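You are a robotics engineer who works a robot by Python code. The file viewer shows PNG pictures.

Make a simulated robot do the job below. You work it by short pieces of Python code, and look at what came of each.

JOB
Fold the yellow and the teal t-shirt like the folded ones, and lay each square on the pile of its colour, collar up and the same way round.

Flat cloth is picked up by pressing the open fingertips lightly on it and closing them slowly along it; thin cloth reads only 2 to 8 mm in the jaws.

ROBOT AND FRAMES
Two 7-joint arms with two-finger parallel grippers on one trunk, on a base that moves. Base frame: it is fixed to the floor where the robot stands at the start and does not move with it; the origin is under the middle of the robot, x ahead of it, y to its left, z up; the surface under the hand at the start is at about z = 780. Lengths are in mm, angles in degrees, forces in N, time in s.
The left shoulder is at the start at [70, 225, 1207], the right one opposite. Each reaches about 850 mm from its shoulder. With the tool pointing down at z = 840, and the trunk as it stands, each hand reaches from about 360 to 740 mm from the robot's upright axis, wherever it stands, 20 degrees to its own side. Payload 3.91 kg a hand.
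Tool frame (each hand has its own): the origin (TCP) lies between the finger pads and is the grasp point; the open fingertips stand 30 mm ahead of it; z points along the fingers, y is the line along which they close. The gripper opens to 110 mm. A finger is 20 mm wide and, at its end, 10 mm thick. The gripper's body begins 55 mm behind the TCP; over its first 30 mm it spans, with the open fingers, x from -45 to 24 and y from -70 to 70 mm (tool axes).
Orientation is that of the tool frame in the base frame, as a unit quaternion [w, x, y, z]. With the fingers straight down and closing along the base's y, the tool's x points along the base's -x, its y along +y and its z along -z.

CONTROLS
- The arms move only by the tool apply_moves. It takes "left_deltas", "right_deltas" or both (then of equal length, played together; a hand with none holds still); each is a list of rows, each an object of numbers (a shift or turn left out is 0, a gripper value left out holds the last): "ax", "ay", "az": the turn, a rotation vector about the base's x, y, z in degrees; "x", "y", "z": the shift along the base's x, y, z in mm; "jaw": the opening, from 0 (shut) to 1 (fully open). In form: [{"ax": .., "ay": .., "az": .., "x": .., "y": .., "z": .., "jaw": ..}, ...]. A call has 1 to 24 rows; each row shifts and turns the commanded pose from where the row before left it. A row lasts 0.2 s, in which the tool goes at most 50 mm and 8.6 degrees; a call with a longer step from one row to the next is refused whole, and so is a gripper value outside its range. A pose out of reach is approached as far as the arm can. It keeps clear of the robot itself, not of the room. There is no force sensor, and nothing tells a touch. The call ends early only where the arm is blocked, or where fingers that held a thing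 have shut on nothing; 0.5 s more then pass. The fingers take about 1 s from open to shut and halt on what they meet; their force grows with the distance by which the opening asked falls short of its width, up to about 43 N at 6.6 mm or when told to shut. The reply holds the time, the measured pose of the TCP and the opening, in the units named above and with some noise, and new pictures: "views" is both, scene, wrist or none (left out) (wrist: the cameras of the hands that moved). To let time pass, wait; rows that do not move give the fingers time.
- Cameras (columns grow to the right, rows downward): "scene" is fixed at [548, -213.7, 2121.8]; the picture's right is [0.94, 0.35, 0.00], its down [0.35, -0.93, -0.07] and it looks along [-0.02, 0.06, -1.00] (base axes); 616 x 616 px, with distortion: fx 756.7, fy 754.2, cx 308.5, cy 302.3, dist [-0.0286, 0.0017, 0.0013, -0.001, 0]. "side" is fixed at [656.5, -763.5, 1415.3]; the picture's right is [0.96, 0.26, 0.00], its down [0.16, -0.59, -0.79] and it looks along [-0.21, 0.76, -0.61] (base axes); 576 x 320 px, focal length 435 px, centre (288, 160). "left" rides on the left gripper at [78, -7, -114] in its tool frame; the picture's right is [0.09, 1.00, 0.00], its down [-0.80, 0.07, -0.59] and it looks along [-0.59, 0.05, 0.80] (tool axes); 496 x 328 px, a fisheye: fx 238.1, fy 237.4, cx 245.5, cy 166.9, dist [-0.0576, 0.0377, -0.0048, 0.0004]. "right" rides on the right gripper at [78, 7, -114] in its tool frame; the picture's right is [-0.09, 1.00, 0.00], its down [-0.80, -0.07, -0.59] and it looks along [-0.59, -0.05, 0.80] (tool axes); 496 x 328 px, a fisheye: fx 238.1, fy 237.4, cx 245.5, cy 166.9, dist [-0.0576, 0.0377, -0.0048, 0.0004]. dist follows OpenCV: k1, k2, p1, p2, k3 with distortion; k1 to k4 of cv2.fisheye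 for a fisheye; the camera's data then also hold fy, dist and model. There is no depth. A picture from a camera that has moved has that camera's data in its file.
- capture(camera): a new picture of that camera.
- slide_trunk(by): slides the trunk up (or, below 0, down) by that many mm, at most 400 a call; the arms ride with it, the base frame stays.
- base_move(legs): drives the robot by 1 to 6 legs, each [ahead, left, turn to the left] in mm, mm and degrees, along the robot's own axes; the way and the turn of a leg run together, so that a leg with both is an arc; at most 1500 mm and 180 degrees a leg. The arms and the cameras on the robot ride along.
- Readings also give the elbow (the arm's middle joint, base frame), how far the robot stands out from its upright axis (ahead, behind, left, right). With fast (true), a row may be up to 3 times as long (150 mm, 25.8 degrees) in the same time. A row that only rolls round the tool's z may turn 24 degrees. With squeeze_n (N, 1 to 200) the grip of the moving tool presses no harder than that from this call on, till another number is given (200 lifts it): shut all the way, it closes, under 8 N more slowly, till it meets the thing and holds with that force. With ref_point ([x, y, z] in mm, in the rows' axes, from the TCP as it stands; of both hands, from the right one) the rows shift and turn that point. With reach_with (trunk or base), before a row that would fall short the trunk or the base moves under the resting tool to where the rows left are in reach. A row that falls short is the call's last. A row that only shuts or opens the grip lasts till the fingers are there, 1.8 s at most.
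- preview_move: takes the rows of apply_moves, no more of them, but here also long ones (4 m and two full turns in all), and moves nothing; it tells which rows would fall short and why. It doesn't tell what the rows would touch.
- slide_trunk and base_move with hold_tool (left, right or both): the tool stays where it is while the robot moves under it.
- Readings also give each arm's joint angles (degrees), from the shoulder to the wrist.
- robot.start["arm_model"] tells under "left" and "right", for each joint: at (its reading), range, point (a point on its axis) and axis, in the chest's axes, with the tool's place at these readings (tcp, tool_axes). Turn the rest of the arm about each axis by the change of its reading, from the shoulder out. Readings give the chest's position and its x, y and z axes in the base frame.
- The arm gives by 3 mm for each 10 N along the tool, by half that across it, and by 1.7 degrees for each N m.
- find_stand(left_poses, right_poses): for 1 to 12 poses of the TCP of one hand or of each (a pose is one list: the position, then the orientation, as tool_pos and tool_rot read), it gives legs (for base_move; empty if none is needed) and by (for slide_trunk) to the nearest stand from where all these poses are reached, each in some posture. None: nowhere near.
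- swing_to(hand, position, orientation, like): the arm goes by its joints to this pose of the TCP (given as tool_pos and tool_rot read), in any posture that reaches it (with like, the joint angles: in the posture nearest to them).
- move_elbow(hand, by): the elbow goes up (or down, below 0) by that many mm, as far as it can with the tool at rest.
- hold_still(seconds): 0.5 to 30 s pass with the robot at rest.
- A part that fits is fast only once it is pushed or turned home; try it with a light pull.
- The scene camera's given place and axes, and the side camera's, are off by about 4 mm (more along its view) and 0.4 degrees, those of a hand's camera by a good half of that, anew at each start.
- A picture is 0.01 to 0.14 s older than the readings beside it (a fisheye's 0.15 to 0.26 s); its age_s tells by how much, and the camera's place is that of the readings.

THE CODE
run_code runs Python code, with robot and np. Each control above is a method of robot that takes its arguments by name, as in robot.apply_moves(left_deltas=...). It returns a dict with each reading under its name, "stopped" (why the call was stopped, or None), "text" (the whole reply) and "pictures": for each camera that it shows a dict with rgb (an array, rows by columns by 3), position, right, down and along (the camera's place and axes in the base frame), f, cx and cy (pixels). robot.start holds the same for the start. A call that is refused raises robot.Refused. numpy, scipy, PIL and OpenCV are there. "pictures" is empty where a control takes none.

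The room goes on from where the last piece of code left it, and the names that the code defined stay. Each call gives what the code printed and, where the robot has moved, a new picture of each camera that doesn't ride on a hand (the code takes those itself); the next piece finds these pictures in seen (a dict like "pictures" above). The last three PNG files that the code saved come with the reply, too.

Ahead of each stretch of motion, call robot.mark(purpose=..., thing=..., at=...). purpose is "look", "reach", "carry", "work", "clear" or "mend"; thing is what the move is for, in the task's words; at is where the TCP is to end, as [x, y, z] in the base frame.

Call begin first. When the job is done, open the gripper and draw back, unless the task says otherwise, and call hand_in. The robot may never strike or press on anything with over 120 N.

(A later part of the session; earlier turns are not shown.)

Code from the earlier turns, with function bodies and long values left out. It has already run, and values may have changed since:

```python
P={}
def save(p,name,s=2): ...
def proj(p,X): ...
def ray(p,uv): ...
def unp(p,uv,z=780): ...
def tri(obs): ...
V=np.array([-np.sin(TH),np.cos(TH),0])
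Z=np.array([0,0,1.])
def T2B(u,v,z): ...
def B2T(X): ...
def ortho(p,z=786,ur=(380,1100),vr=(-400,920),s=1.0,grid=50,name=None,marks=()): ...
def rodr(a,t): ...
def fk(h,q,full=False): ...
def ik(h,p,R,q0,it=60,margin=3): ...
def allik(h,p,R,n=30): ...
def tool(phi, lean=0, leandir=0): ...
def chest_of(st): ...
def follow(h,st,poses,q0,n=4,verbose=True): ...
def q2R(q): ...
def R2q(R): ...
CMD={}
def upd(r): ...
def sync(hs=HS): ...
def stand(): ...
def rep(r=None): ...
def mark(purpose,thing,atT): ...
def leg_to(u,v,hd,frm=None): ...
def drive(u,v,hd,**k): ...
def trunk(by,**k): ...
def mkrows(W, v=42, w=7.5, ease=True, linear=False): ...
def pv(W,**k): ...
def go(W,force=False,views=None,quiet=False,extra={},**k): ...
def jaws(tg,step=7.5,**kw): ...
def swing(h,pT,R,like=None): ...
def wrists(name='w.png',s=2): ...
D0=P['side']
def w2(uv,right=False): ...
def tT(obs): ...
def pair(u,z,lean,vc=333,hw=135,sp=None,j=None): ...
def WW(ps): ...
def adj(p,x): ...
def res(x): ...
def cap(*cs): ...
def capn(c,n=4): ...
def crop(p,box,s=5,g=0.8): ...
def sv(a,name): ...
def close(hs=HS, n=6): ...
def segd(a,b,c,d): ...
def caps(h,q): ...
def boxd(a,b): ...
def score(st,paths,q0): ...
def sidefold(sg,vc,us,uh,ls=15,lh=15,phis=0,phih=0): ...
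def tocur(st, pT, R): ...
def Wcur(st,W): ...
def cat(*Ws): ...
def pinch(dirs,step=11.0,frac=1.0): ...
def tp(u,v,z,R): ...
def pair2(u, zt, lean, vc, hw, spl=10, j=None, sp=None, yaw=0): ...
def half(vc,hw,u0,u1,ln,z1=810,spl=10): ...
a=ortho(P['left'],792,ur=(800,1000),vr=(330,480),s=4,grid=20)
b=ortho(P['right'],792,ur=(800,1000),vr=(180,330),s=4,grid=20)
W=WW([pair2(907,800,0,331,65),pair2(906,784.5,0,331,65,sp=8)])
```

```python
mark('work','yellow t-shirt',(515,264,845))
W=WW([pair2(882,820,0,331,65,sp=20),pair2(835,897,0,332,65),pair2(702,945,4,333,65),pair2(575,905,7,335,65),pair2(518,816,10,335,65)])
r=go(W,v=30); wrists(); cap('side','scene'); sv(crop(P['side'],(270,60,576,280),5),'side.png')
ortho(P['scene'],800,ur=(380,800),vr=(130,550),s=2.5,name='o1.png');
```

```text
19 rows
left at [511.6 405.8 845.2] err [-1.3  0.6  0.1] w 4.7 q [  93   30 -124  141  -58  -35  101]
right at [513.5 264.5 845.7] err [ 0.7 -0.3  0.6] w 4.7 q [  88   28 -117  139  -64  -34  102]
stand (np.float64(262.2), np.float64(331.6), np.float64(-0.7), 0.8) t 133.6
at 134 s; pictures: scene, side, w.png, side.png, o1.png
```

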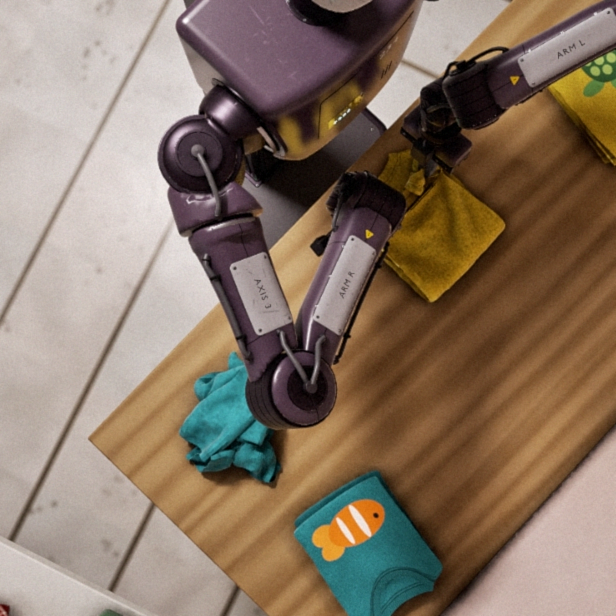

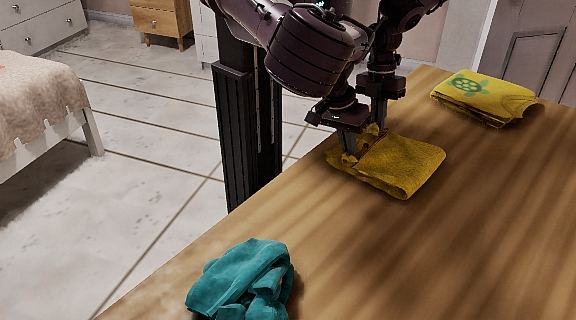

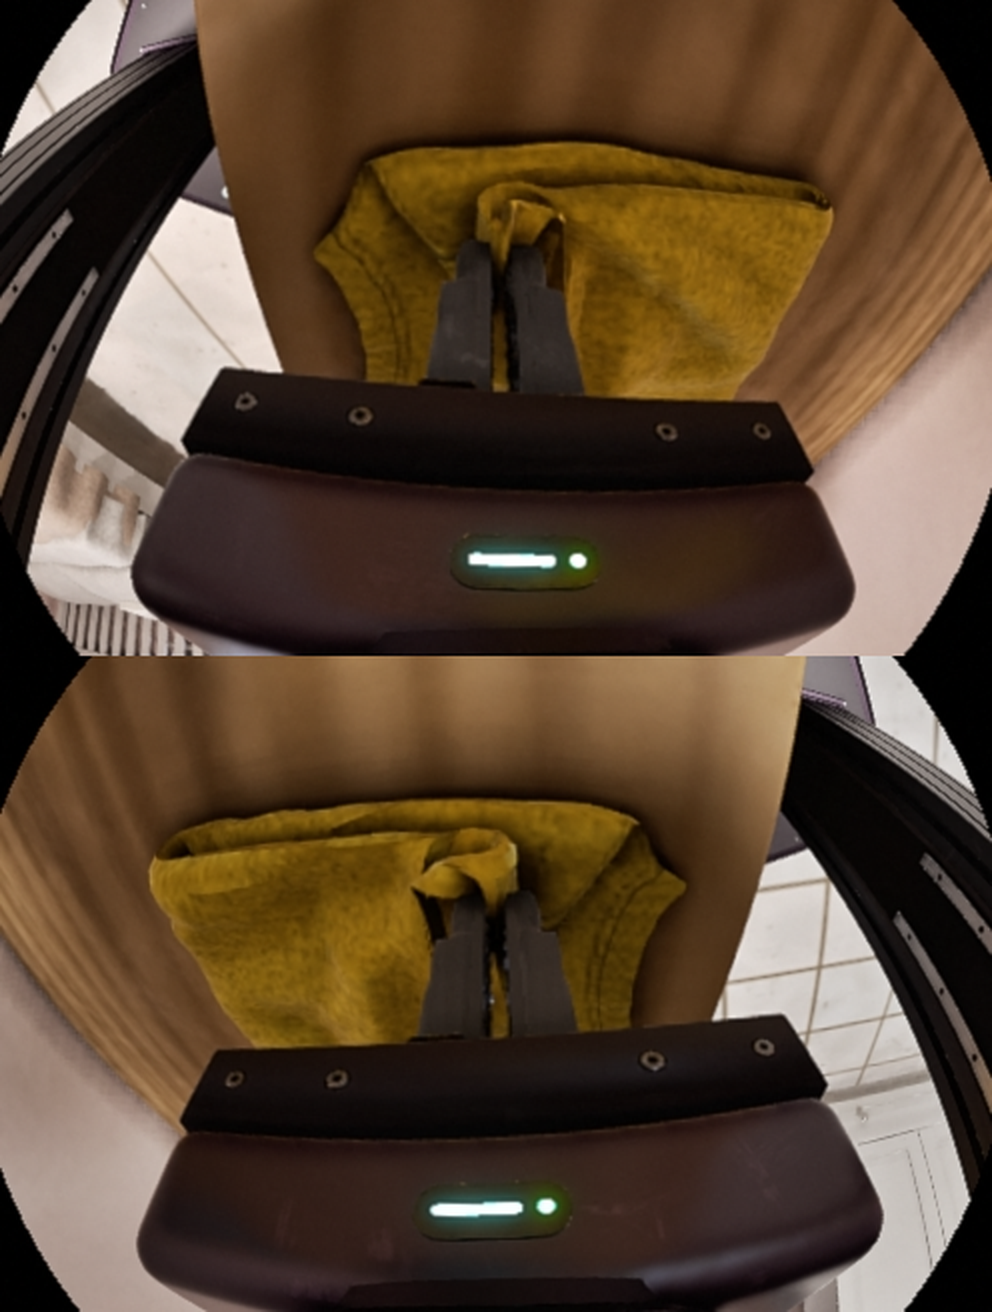

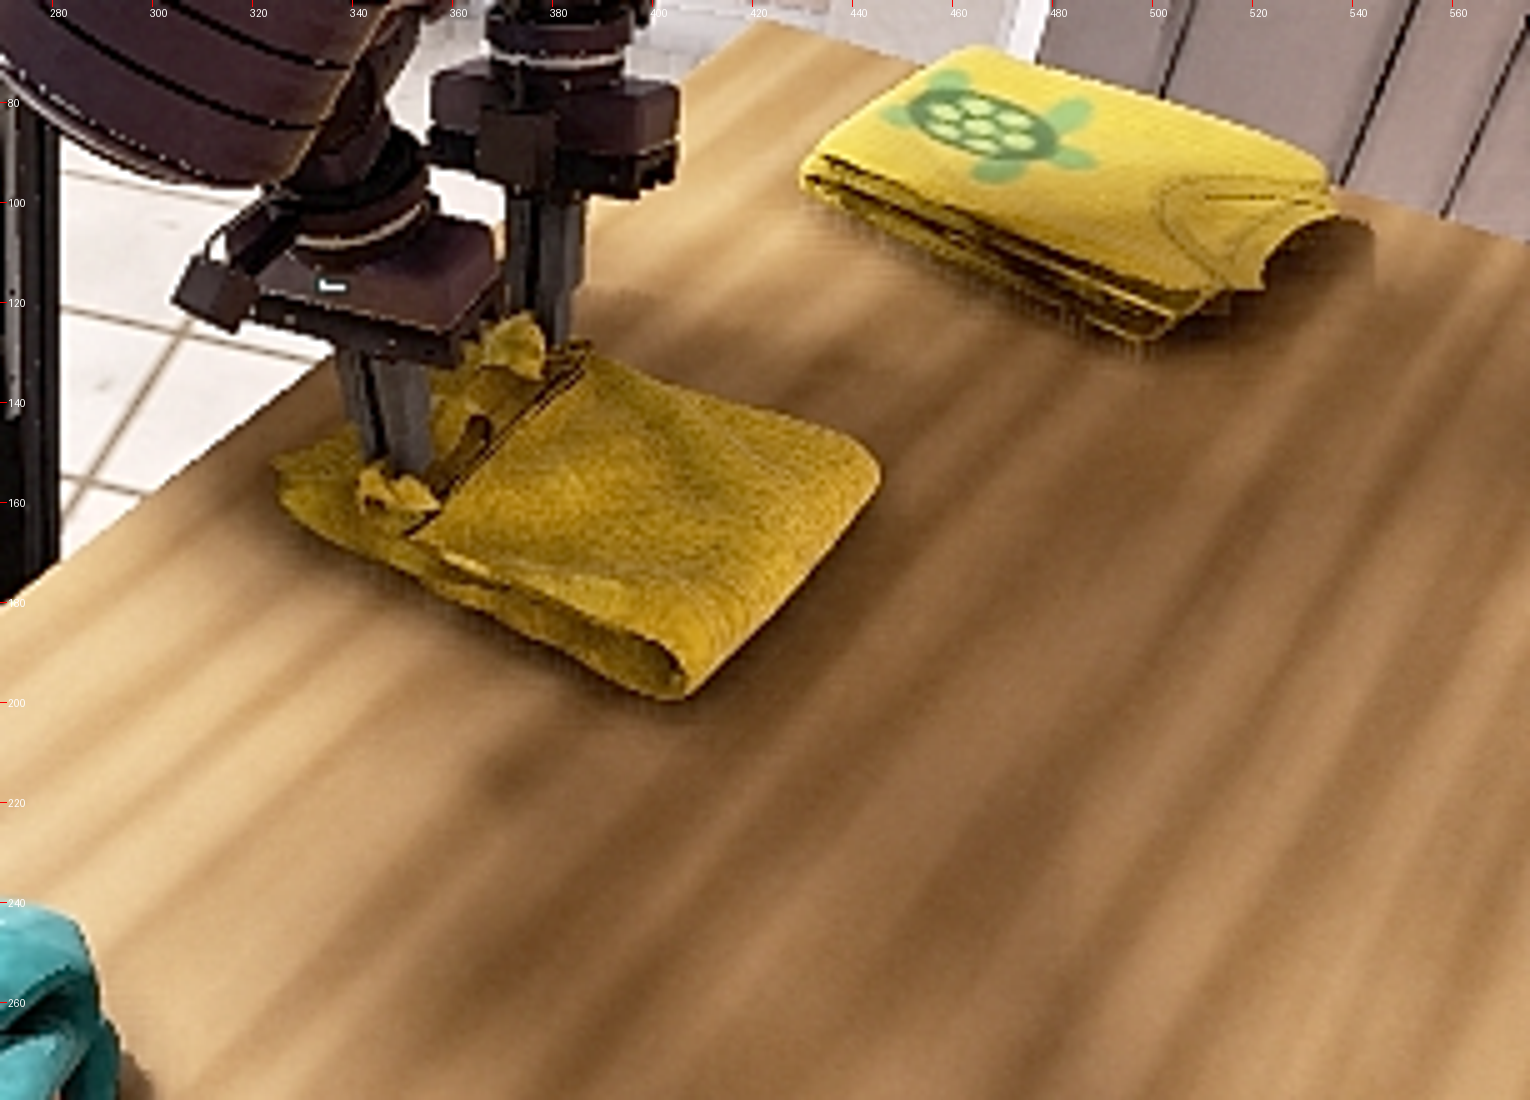

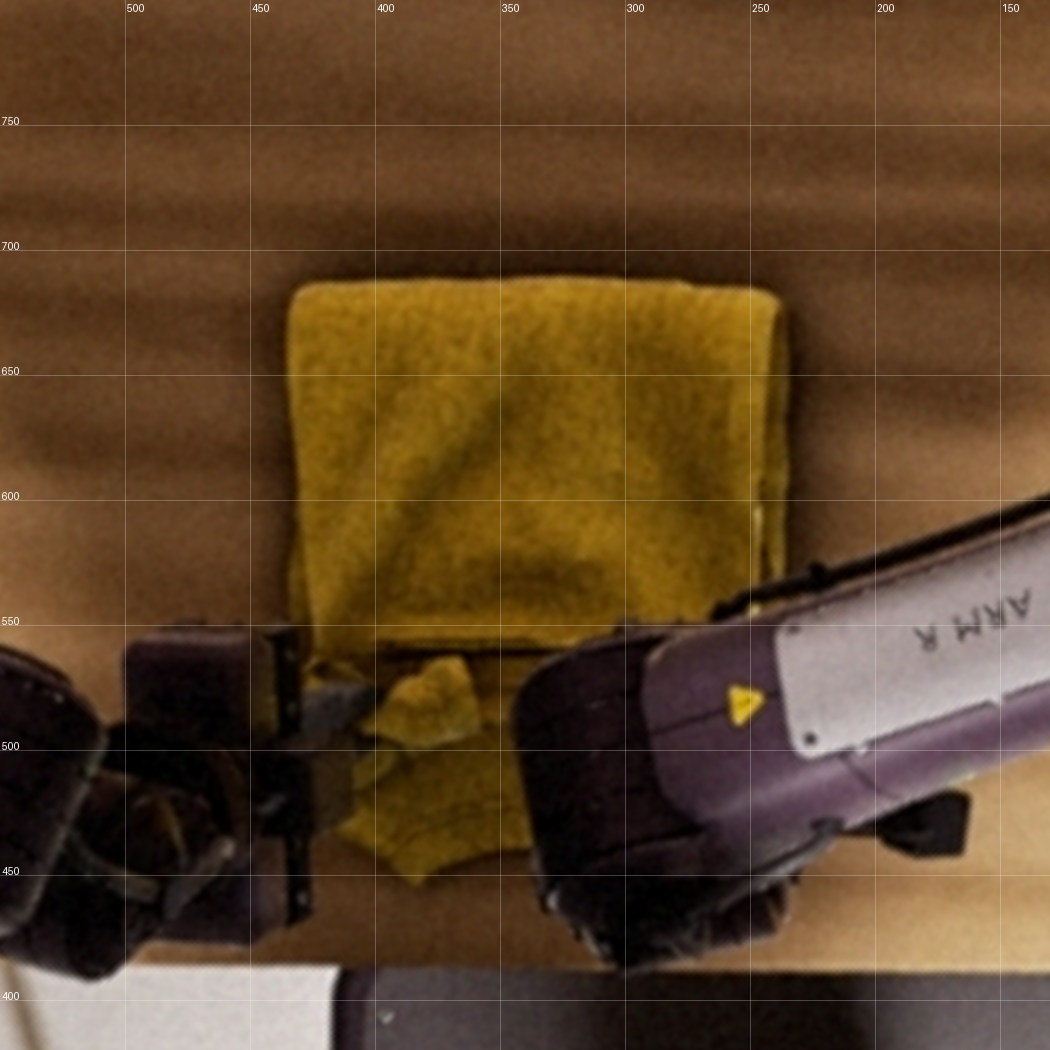

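```python
for c in('left','right','side','scene'): capn(c)
S=P['scene'];D=P['side'];L=P['left'];Rr=P['right']
print(tT([(D,(351,166)),(Rr,w2((414,888),1))]))
print(tT([(D,(406,194)),(Rr,w2((150,875),1))]))
print(tT([(D,(387,129)),(L,w2((565,218)))]))
sv(np.vstack([crop(L,(200,60,330,190),6),crop(Rr,(180,60,310,190),6)]),'w.png')
sv(crop(D,(315,110,415,200),12),'side.png')
```

```text
(array([542. , 250.5, 810.3]), [array([ 2.5, -2.5]), array([  3.8, -10.7])])
(array([679.4, 239.3, 807.8]), [array([ 1.3, -1.7]), array([ 1.1, -4.5])])
(array([538.6, 418.9, 813.3]), [array([1., 0.]), array([-3.4,  1.1])])
at 140 s; pictures: w.png, side.png
```

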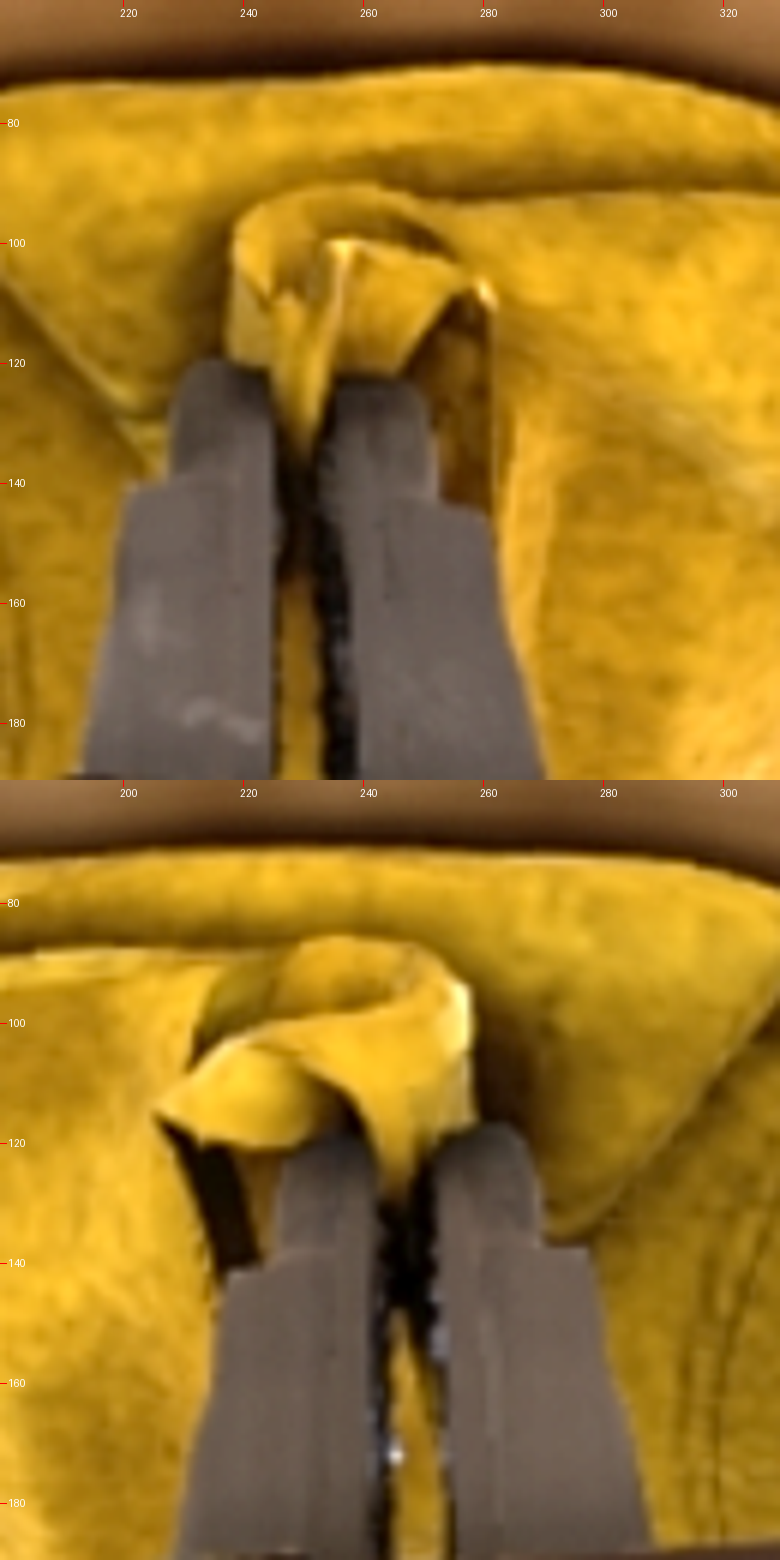

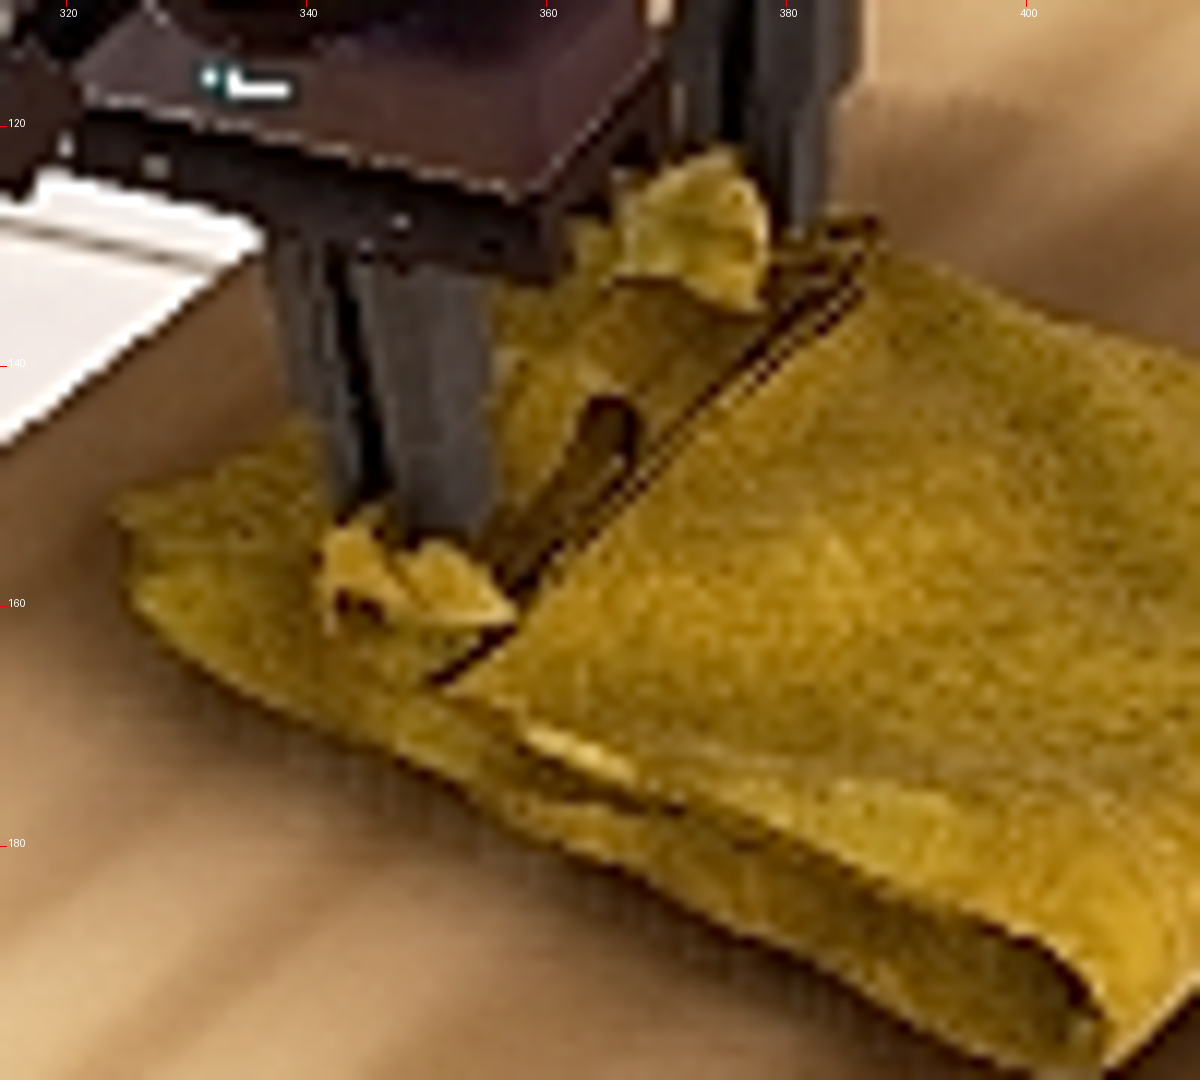

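```python
mark('work','yellow t-shirt',(465,264,830))
W=WW([pair2(518,818,10,335,65,j=22,sp=0.8),pair2(530,845,5,335,65,j=22,sp=15),pair2(562,838,0,335,65,j=8),pair2(566,811,0,335,65,j=8,sp=18),pair2(525,808,-3,335,65,j=8,sp=16),pair2(490,803,-8,335,65,j=8,sp=16),pair2(455,799,-14,335,65,j=8,sp=16)])
print(pv(W,v=30))
r=go(W,v=30); wrists(); cap('side','scene'); sv(crop(P['side'],(290,90,470,230),8),'side.png')
```

```text
(15, 'every row is in reach')
15 rows
left at [462.2 405.1 827.7] err [ 0.1 -0.1  0. ] w 7.4 q [  89   35 -122  135  -54  -11   94]
right at [462.6 264.5 828.7] err [ 0.5 -0.2  1. ] w 7.4 q [  83   33 -115  133  -60  -11   95]
stand (np.float64(262.3), np.float64(331.5), np.float64(-0.7), 0.3) t 144.2
at 144 s; pictures: scene, side, w.png, side.png
```

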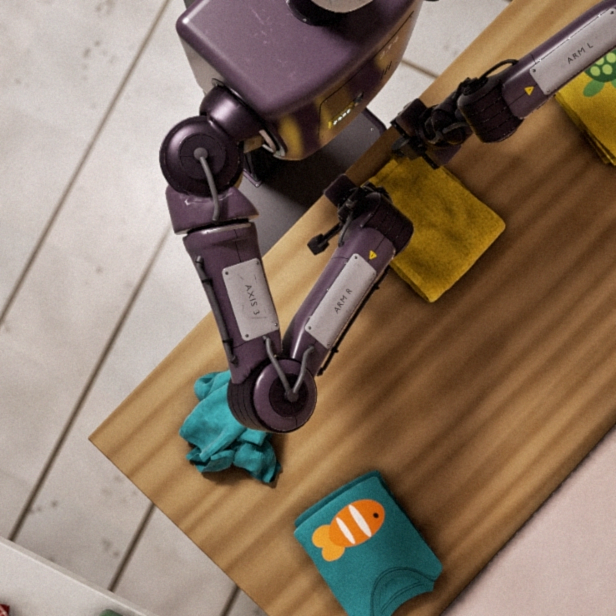

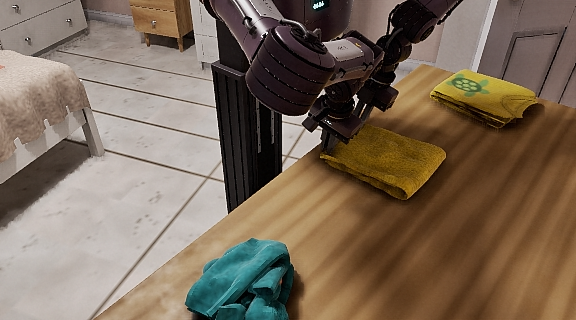

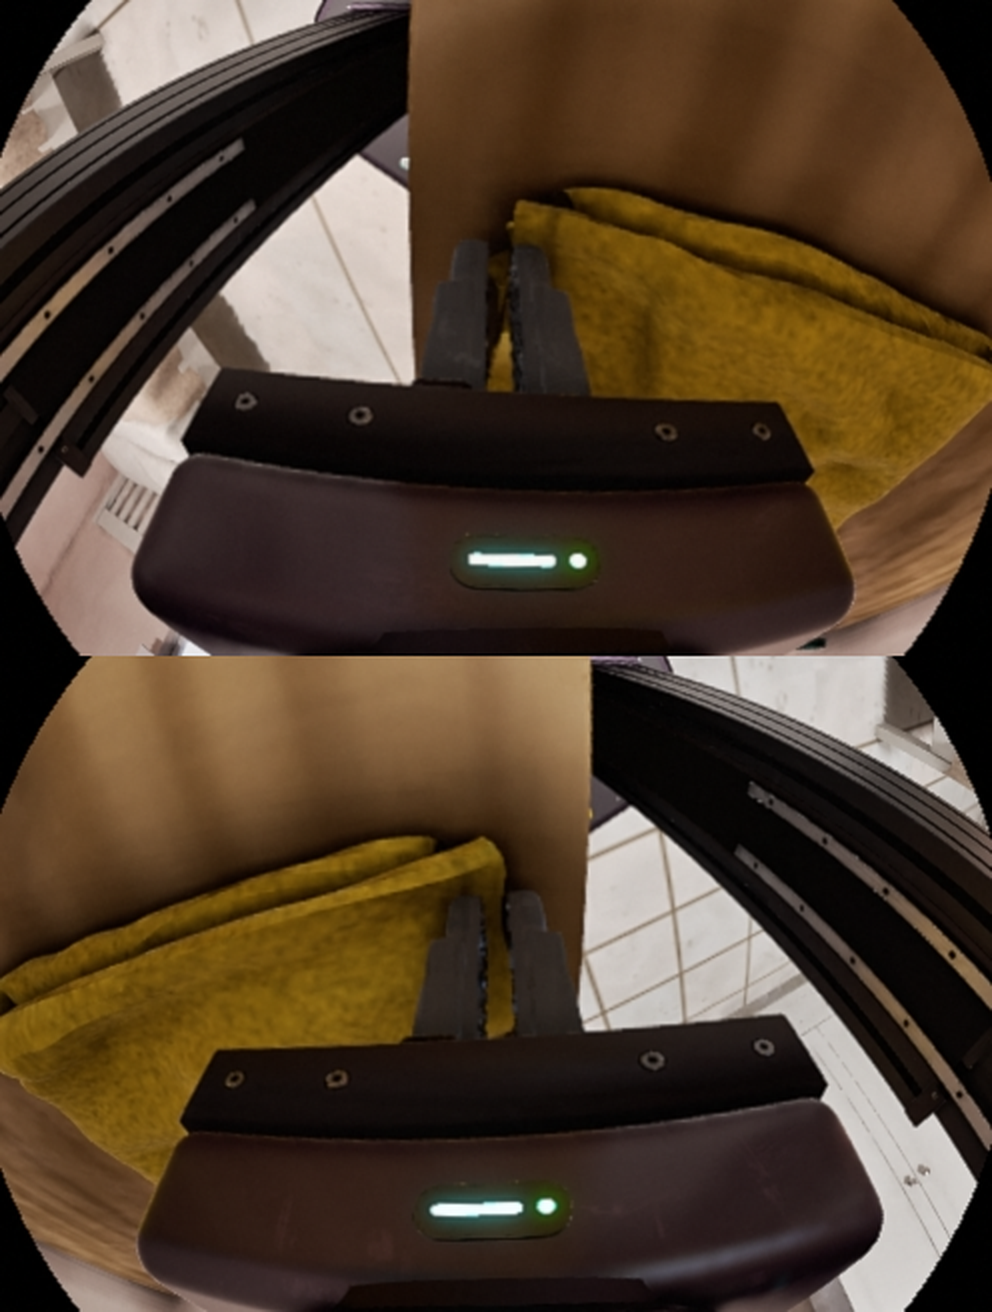

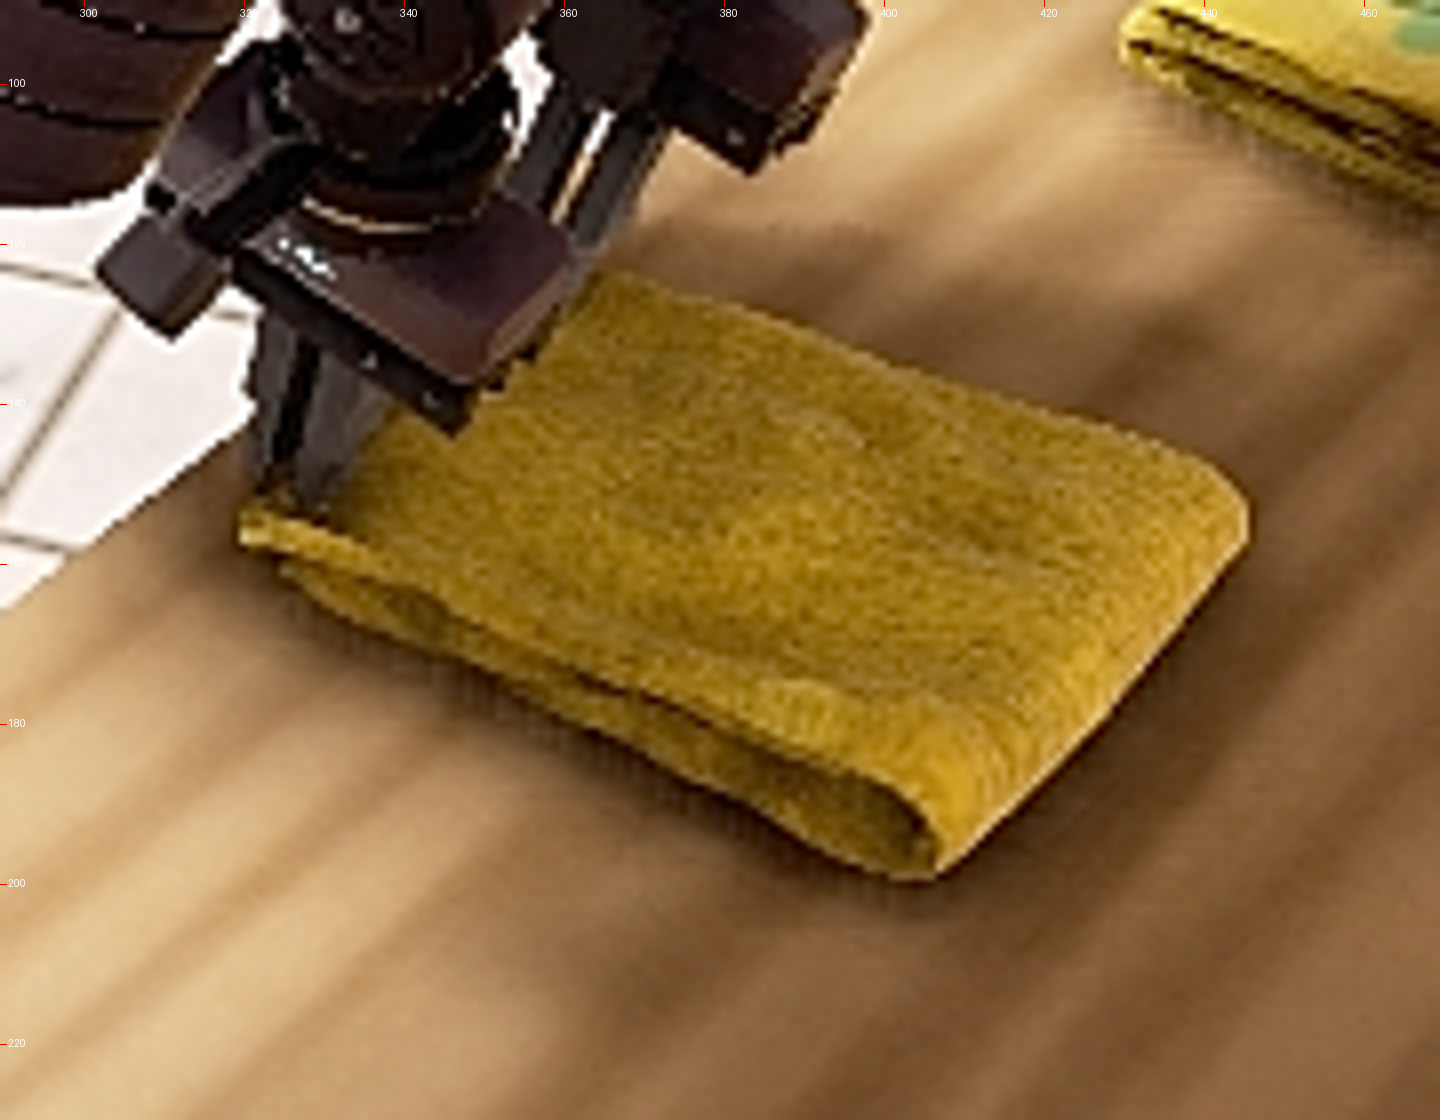

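```python
mark('reach','yellow t-shirt',(678,262,816))
W=WW([pair2(465,835,-15,335,66,j=20),pair2(570,865,-10,336,68,j=56),pair2(668,835,-9,336,68,j=56),pair2(673,789,-9,336,68,j=56,sp=15)])
r=go(W,v=38); wrists(); cap('side','scene'); sv(crop(P['side'],(290,90,470,230),8),'side.png')
ortho(P['scene'],800,ur=(380,800),vr=(130,550),s=2.5,name='o1.png');
```

```text
11 rows
left at [678.  408.4 818.6] err [ 0.4 -0.8  0.4] w 56.6 q [  94   30 -121  101  -54   10   72]
right at [677.4 262.8 818.5] err [-0.2 -0.   0.3] w 56.2 q [  89   27 -113   98  -60    8   71]
stand (np.float64(262.3), np.float64(331.5), np.float64(-0.7), -0.1) t 147.0
at 148 s; pictures: scene, side, w.png, side.png, o1.png
```

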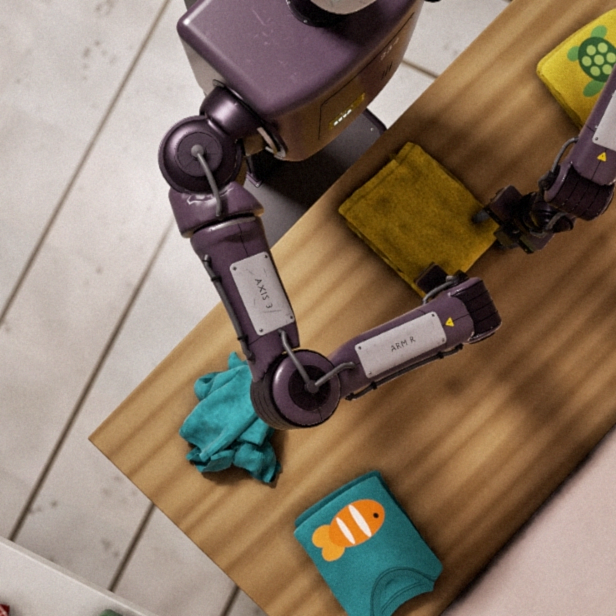

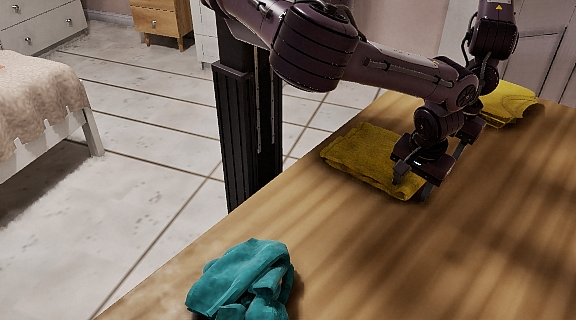

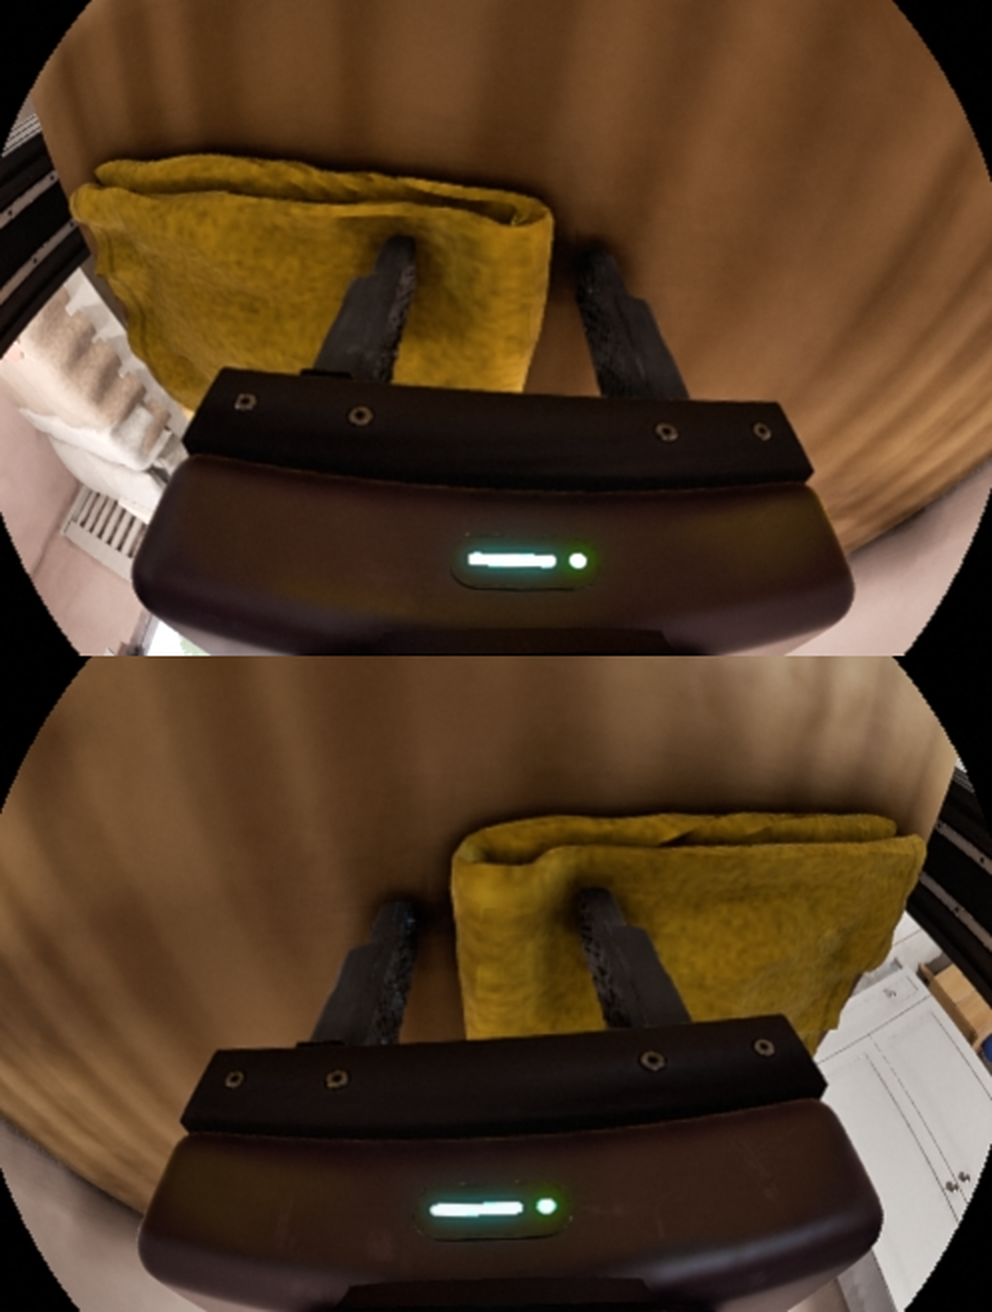

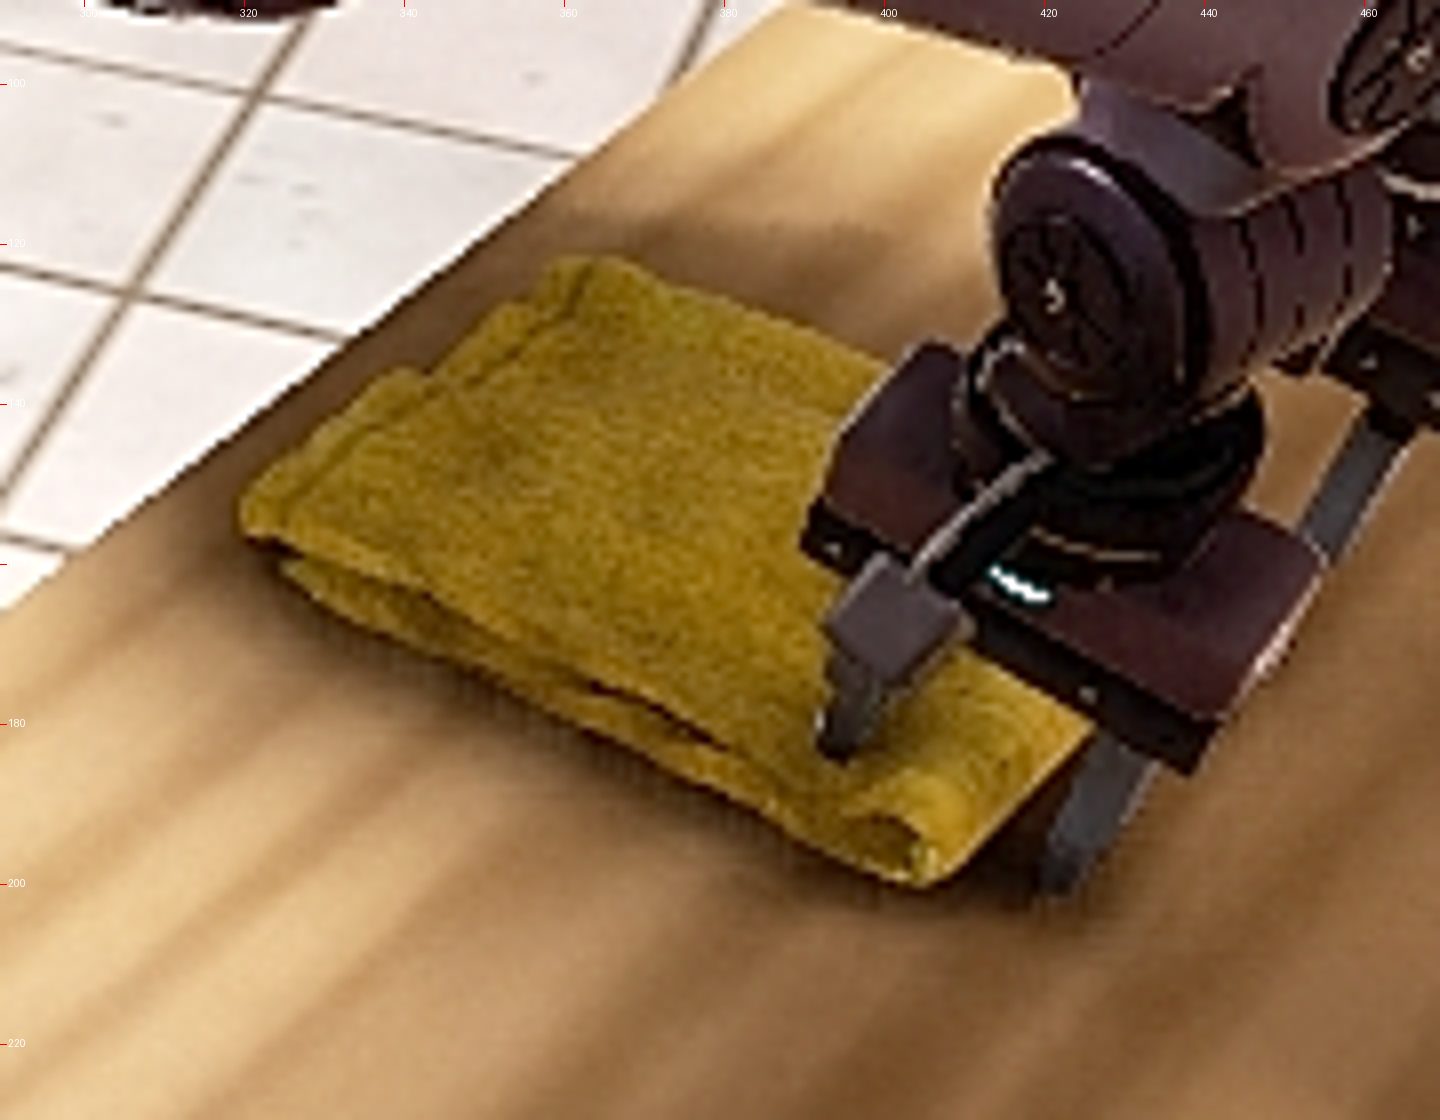

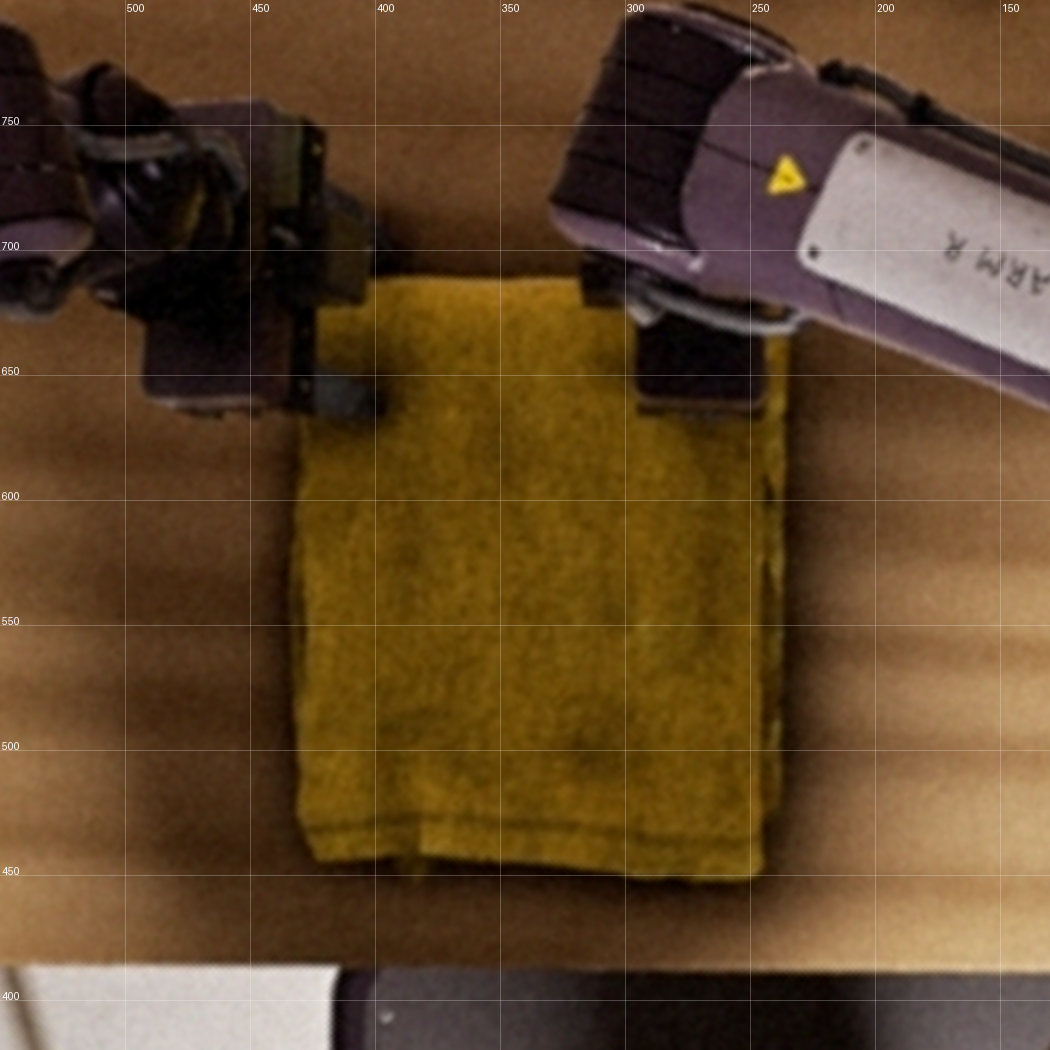

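```python
def pinch(dirs,step=8.0,frac=1.0,dz=0,wend=5):
    rows={};m=int(np.clip(np.ceil(max(CMD[h][2] for h in dirs)/step),3,16))
    for h,d in dirs.items():
        j=CMD[h][2]; sh=(np.zeros(3) if d is None else T2B(d[0],d[1],0)*(j-wend)/2*frac)+Z*dz
        rows[h]=[dict(jaw=float(max(0,j*(1-(i+1)/m))/110),x=float(sh[0]/m),y=float(sh[1]/m),z=float(sh[2]/m)) for i in range(m)]+[dict(z=0.0)]
        CMD[h]=[CMD[h][0]+sh,CMD[h][1],0.]
    r=robot.apply_moves(**{h+'_deltas':rows[h] for h in dirs}); upd(r); rep(r); return r
r=go(WW([pair2(671,785,-9,336,68)]),v=5,ease=False)
r=pinch({'left':(-1,0),'right':(-1,0)},dz=2,wend=8); wrists(); cap('side'); sv(crop(P['side'],(290,90,470,230),8),'side.png')
```

```text
1 rows
left at [677.1 408.8 816.6] err [ 1.5 -0.4  2.4] w 56.6 q [  94   30 -121  101  -54    9   72]
right at [676.4 262.3 816.5] err [ 0.8 -0.5  2.3] w 55.8 q [  89   27 -113   98  -60    7   71]
stand (np.float64(262.3), np.float64(331.5), np.float64(-0.7), 0.0) t 148.2
left at [653.2 408.4 818.1] err [ 1.6 -0.8  1.9] w 8.6 q [  94   32 -120  106  -54    7   75]
right at [652.1 263.  818.6] err [0.5 0.2 2.4] w 8.6 q [  88   29 -113  104  -60    5   73]
stand (np.float64(262.4), np.float64(331.5), np.float64(-0.7), -0.3) t 150.0
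at 150 s; pictures: scene, side, w.png, side.png
```

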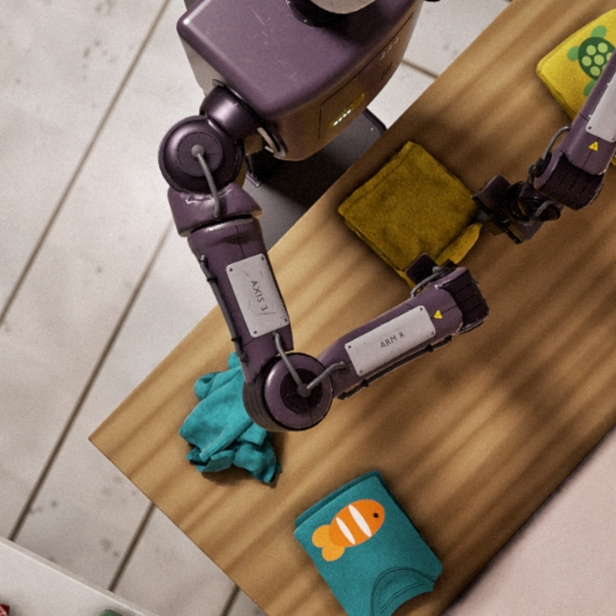

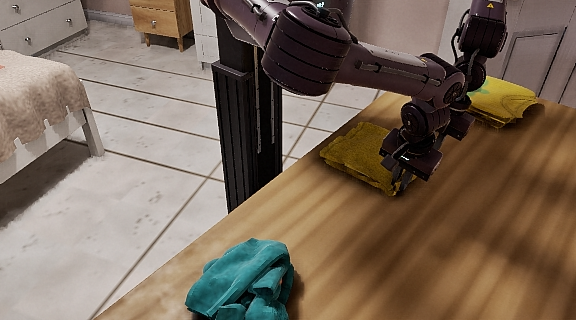

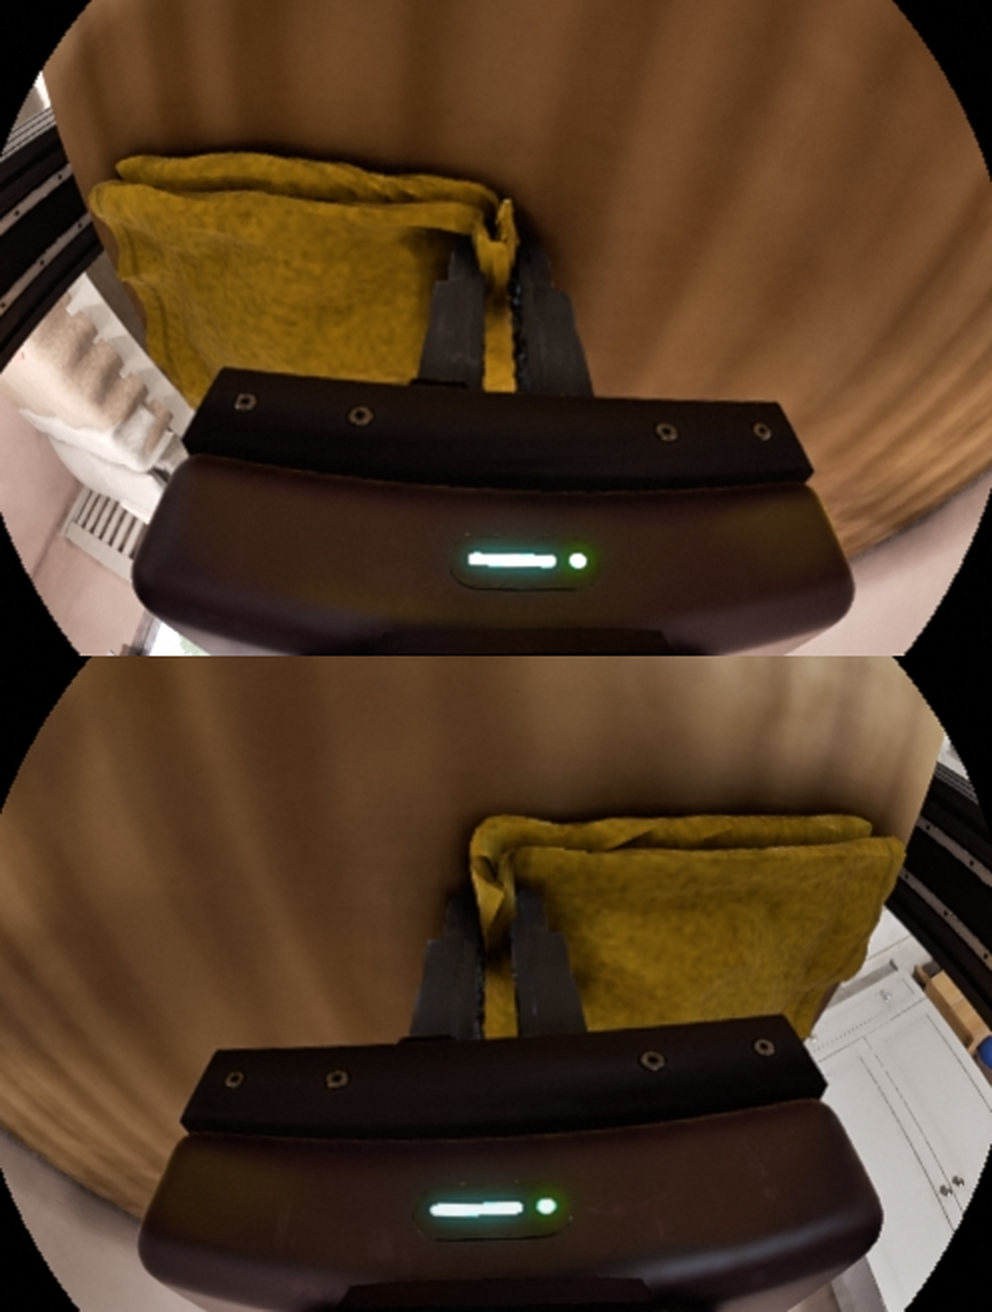

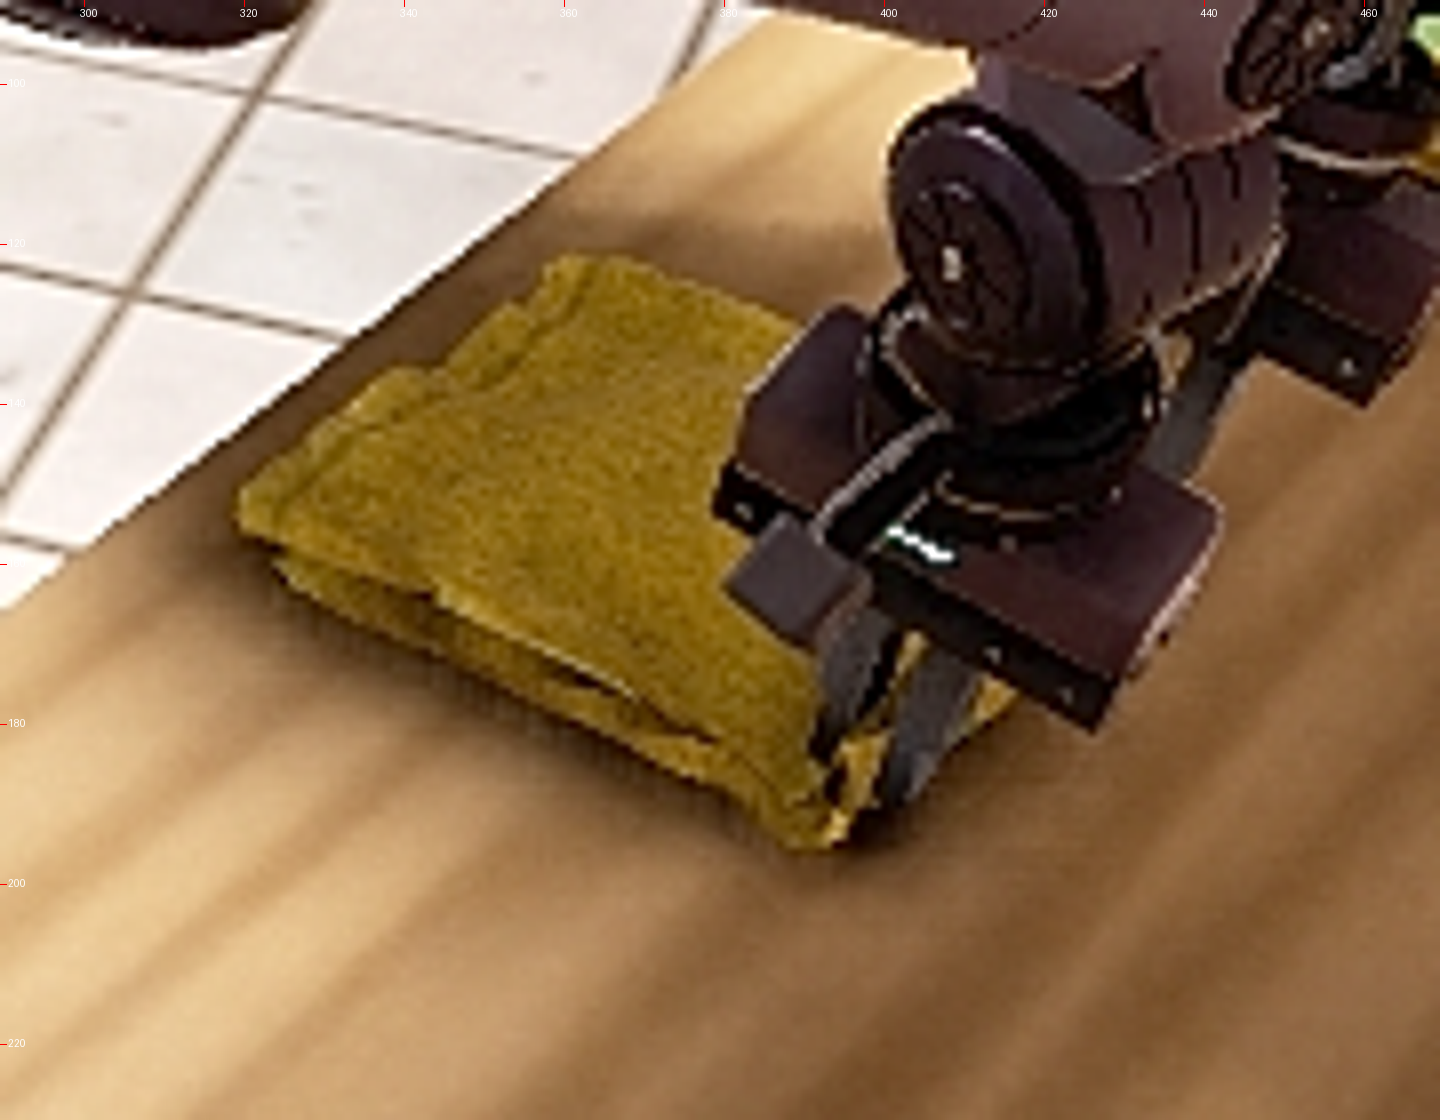

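```python
for uv in [(958,272),(1030,185),(1210,215),(620,215)]: print('floor',B2T(unp(D0,np.array(uv)/3,0)).round())
mark('carry','yellow t-shirt',(580,775,850))
W=WW([pair2(642,830,-12,336,68,sp=18),pair2(640,930,-8,336,68),pair2(690,1010,10,336,68),pair2(760,1055,30,336,68)])
print(pv(W,v=28))
r=go(W,v=28); wrists(); cap('side'); save(P['side'],'side.png',3)
```

```text
floor [-539. 1710.    0.]
floor [-656. 2187.    0.]
floor [-228. 2315.    0.]
floor [-1336.  1436.     0.]
(13, 'every row is in reach')
13 rows
left at [ 745.4  408.9 1080.3] err [ 0.2 -0.3 -0.3] w 8.2 q [ 124   40 -105  123  -68   -3   82]
right at [ 745.6  262.1 1081. ] err [ 0.4 -0.7  0.4] w 8.2 q [ 124   36 -105  121  -67   -3   83]
stand (np.float64(262.2), np.float64(331.6), np.float64(-0.7), 0.1) t 153.1
at 154 s; pictures: scene, side, w.png, side.png
```

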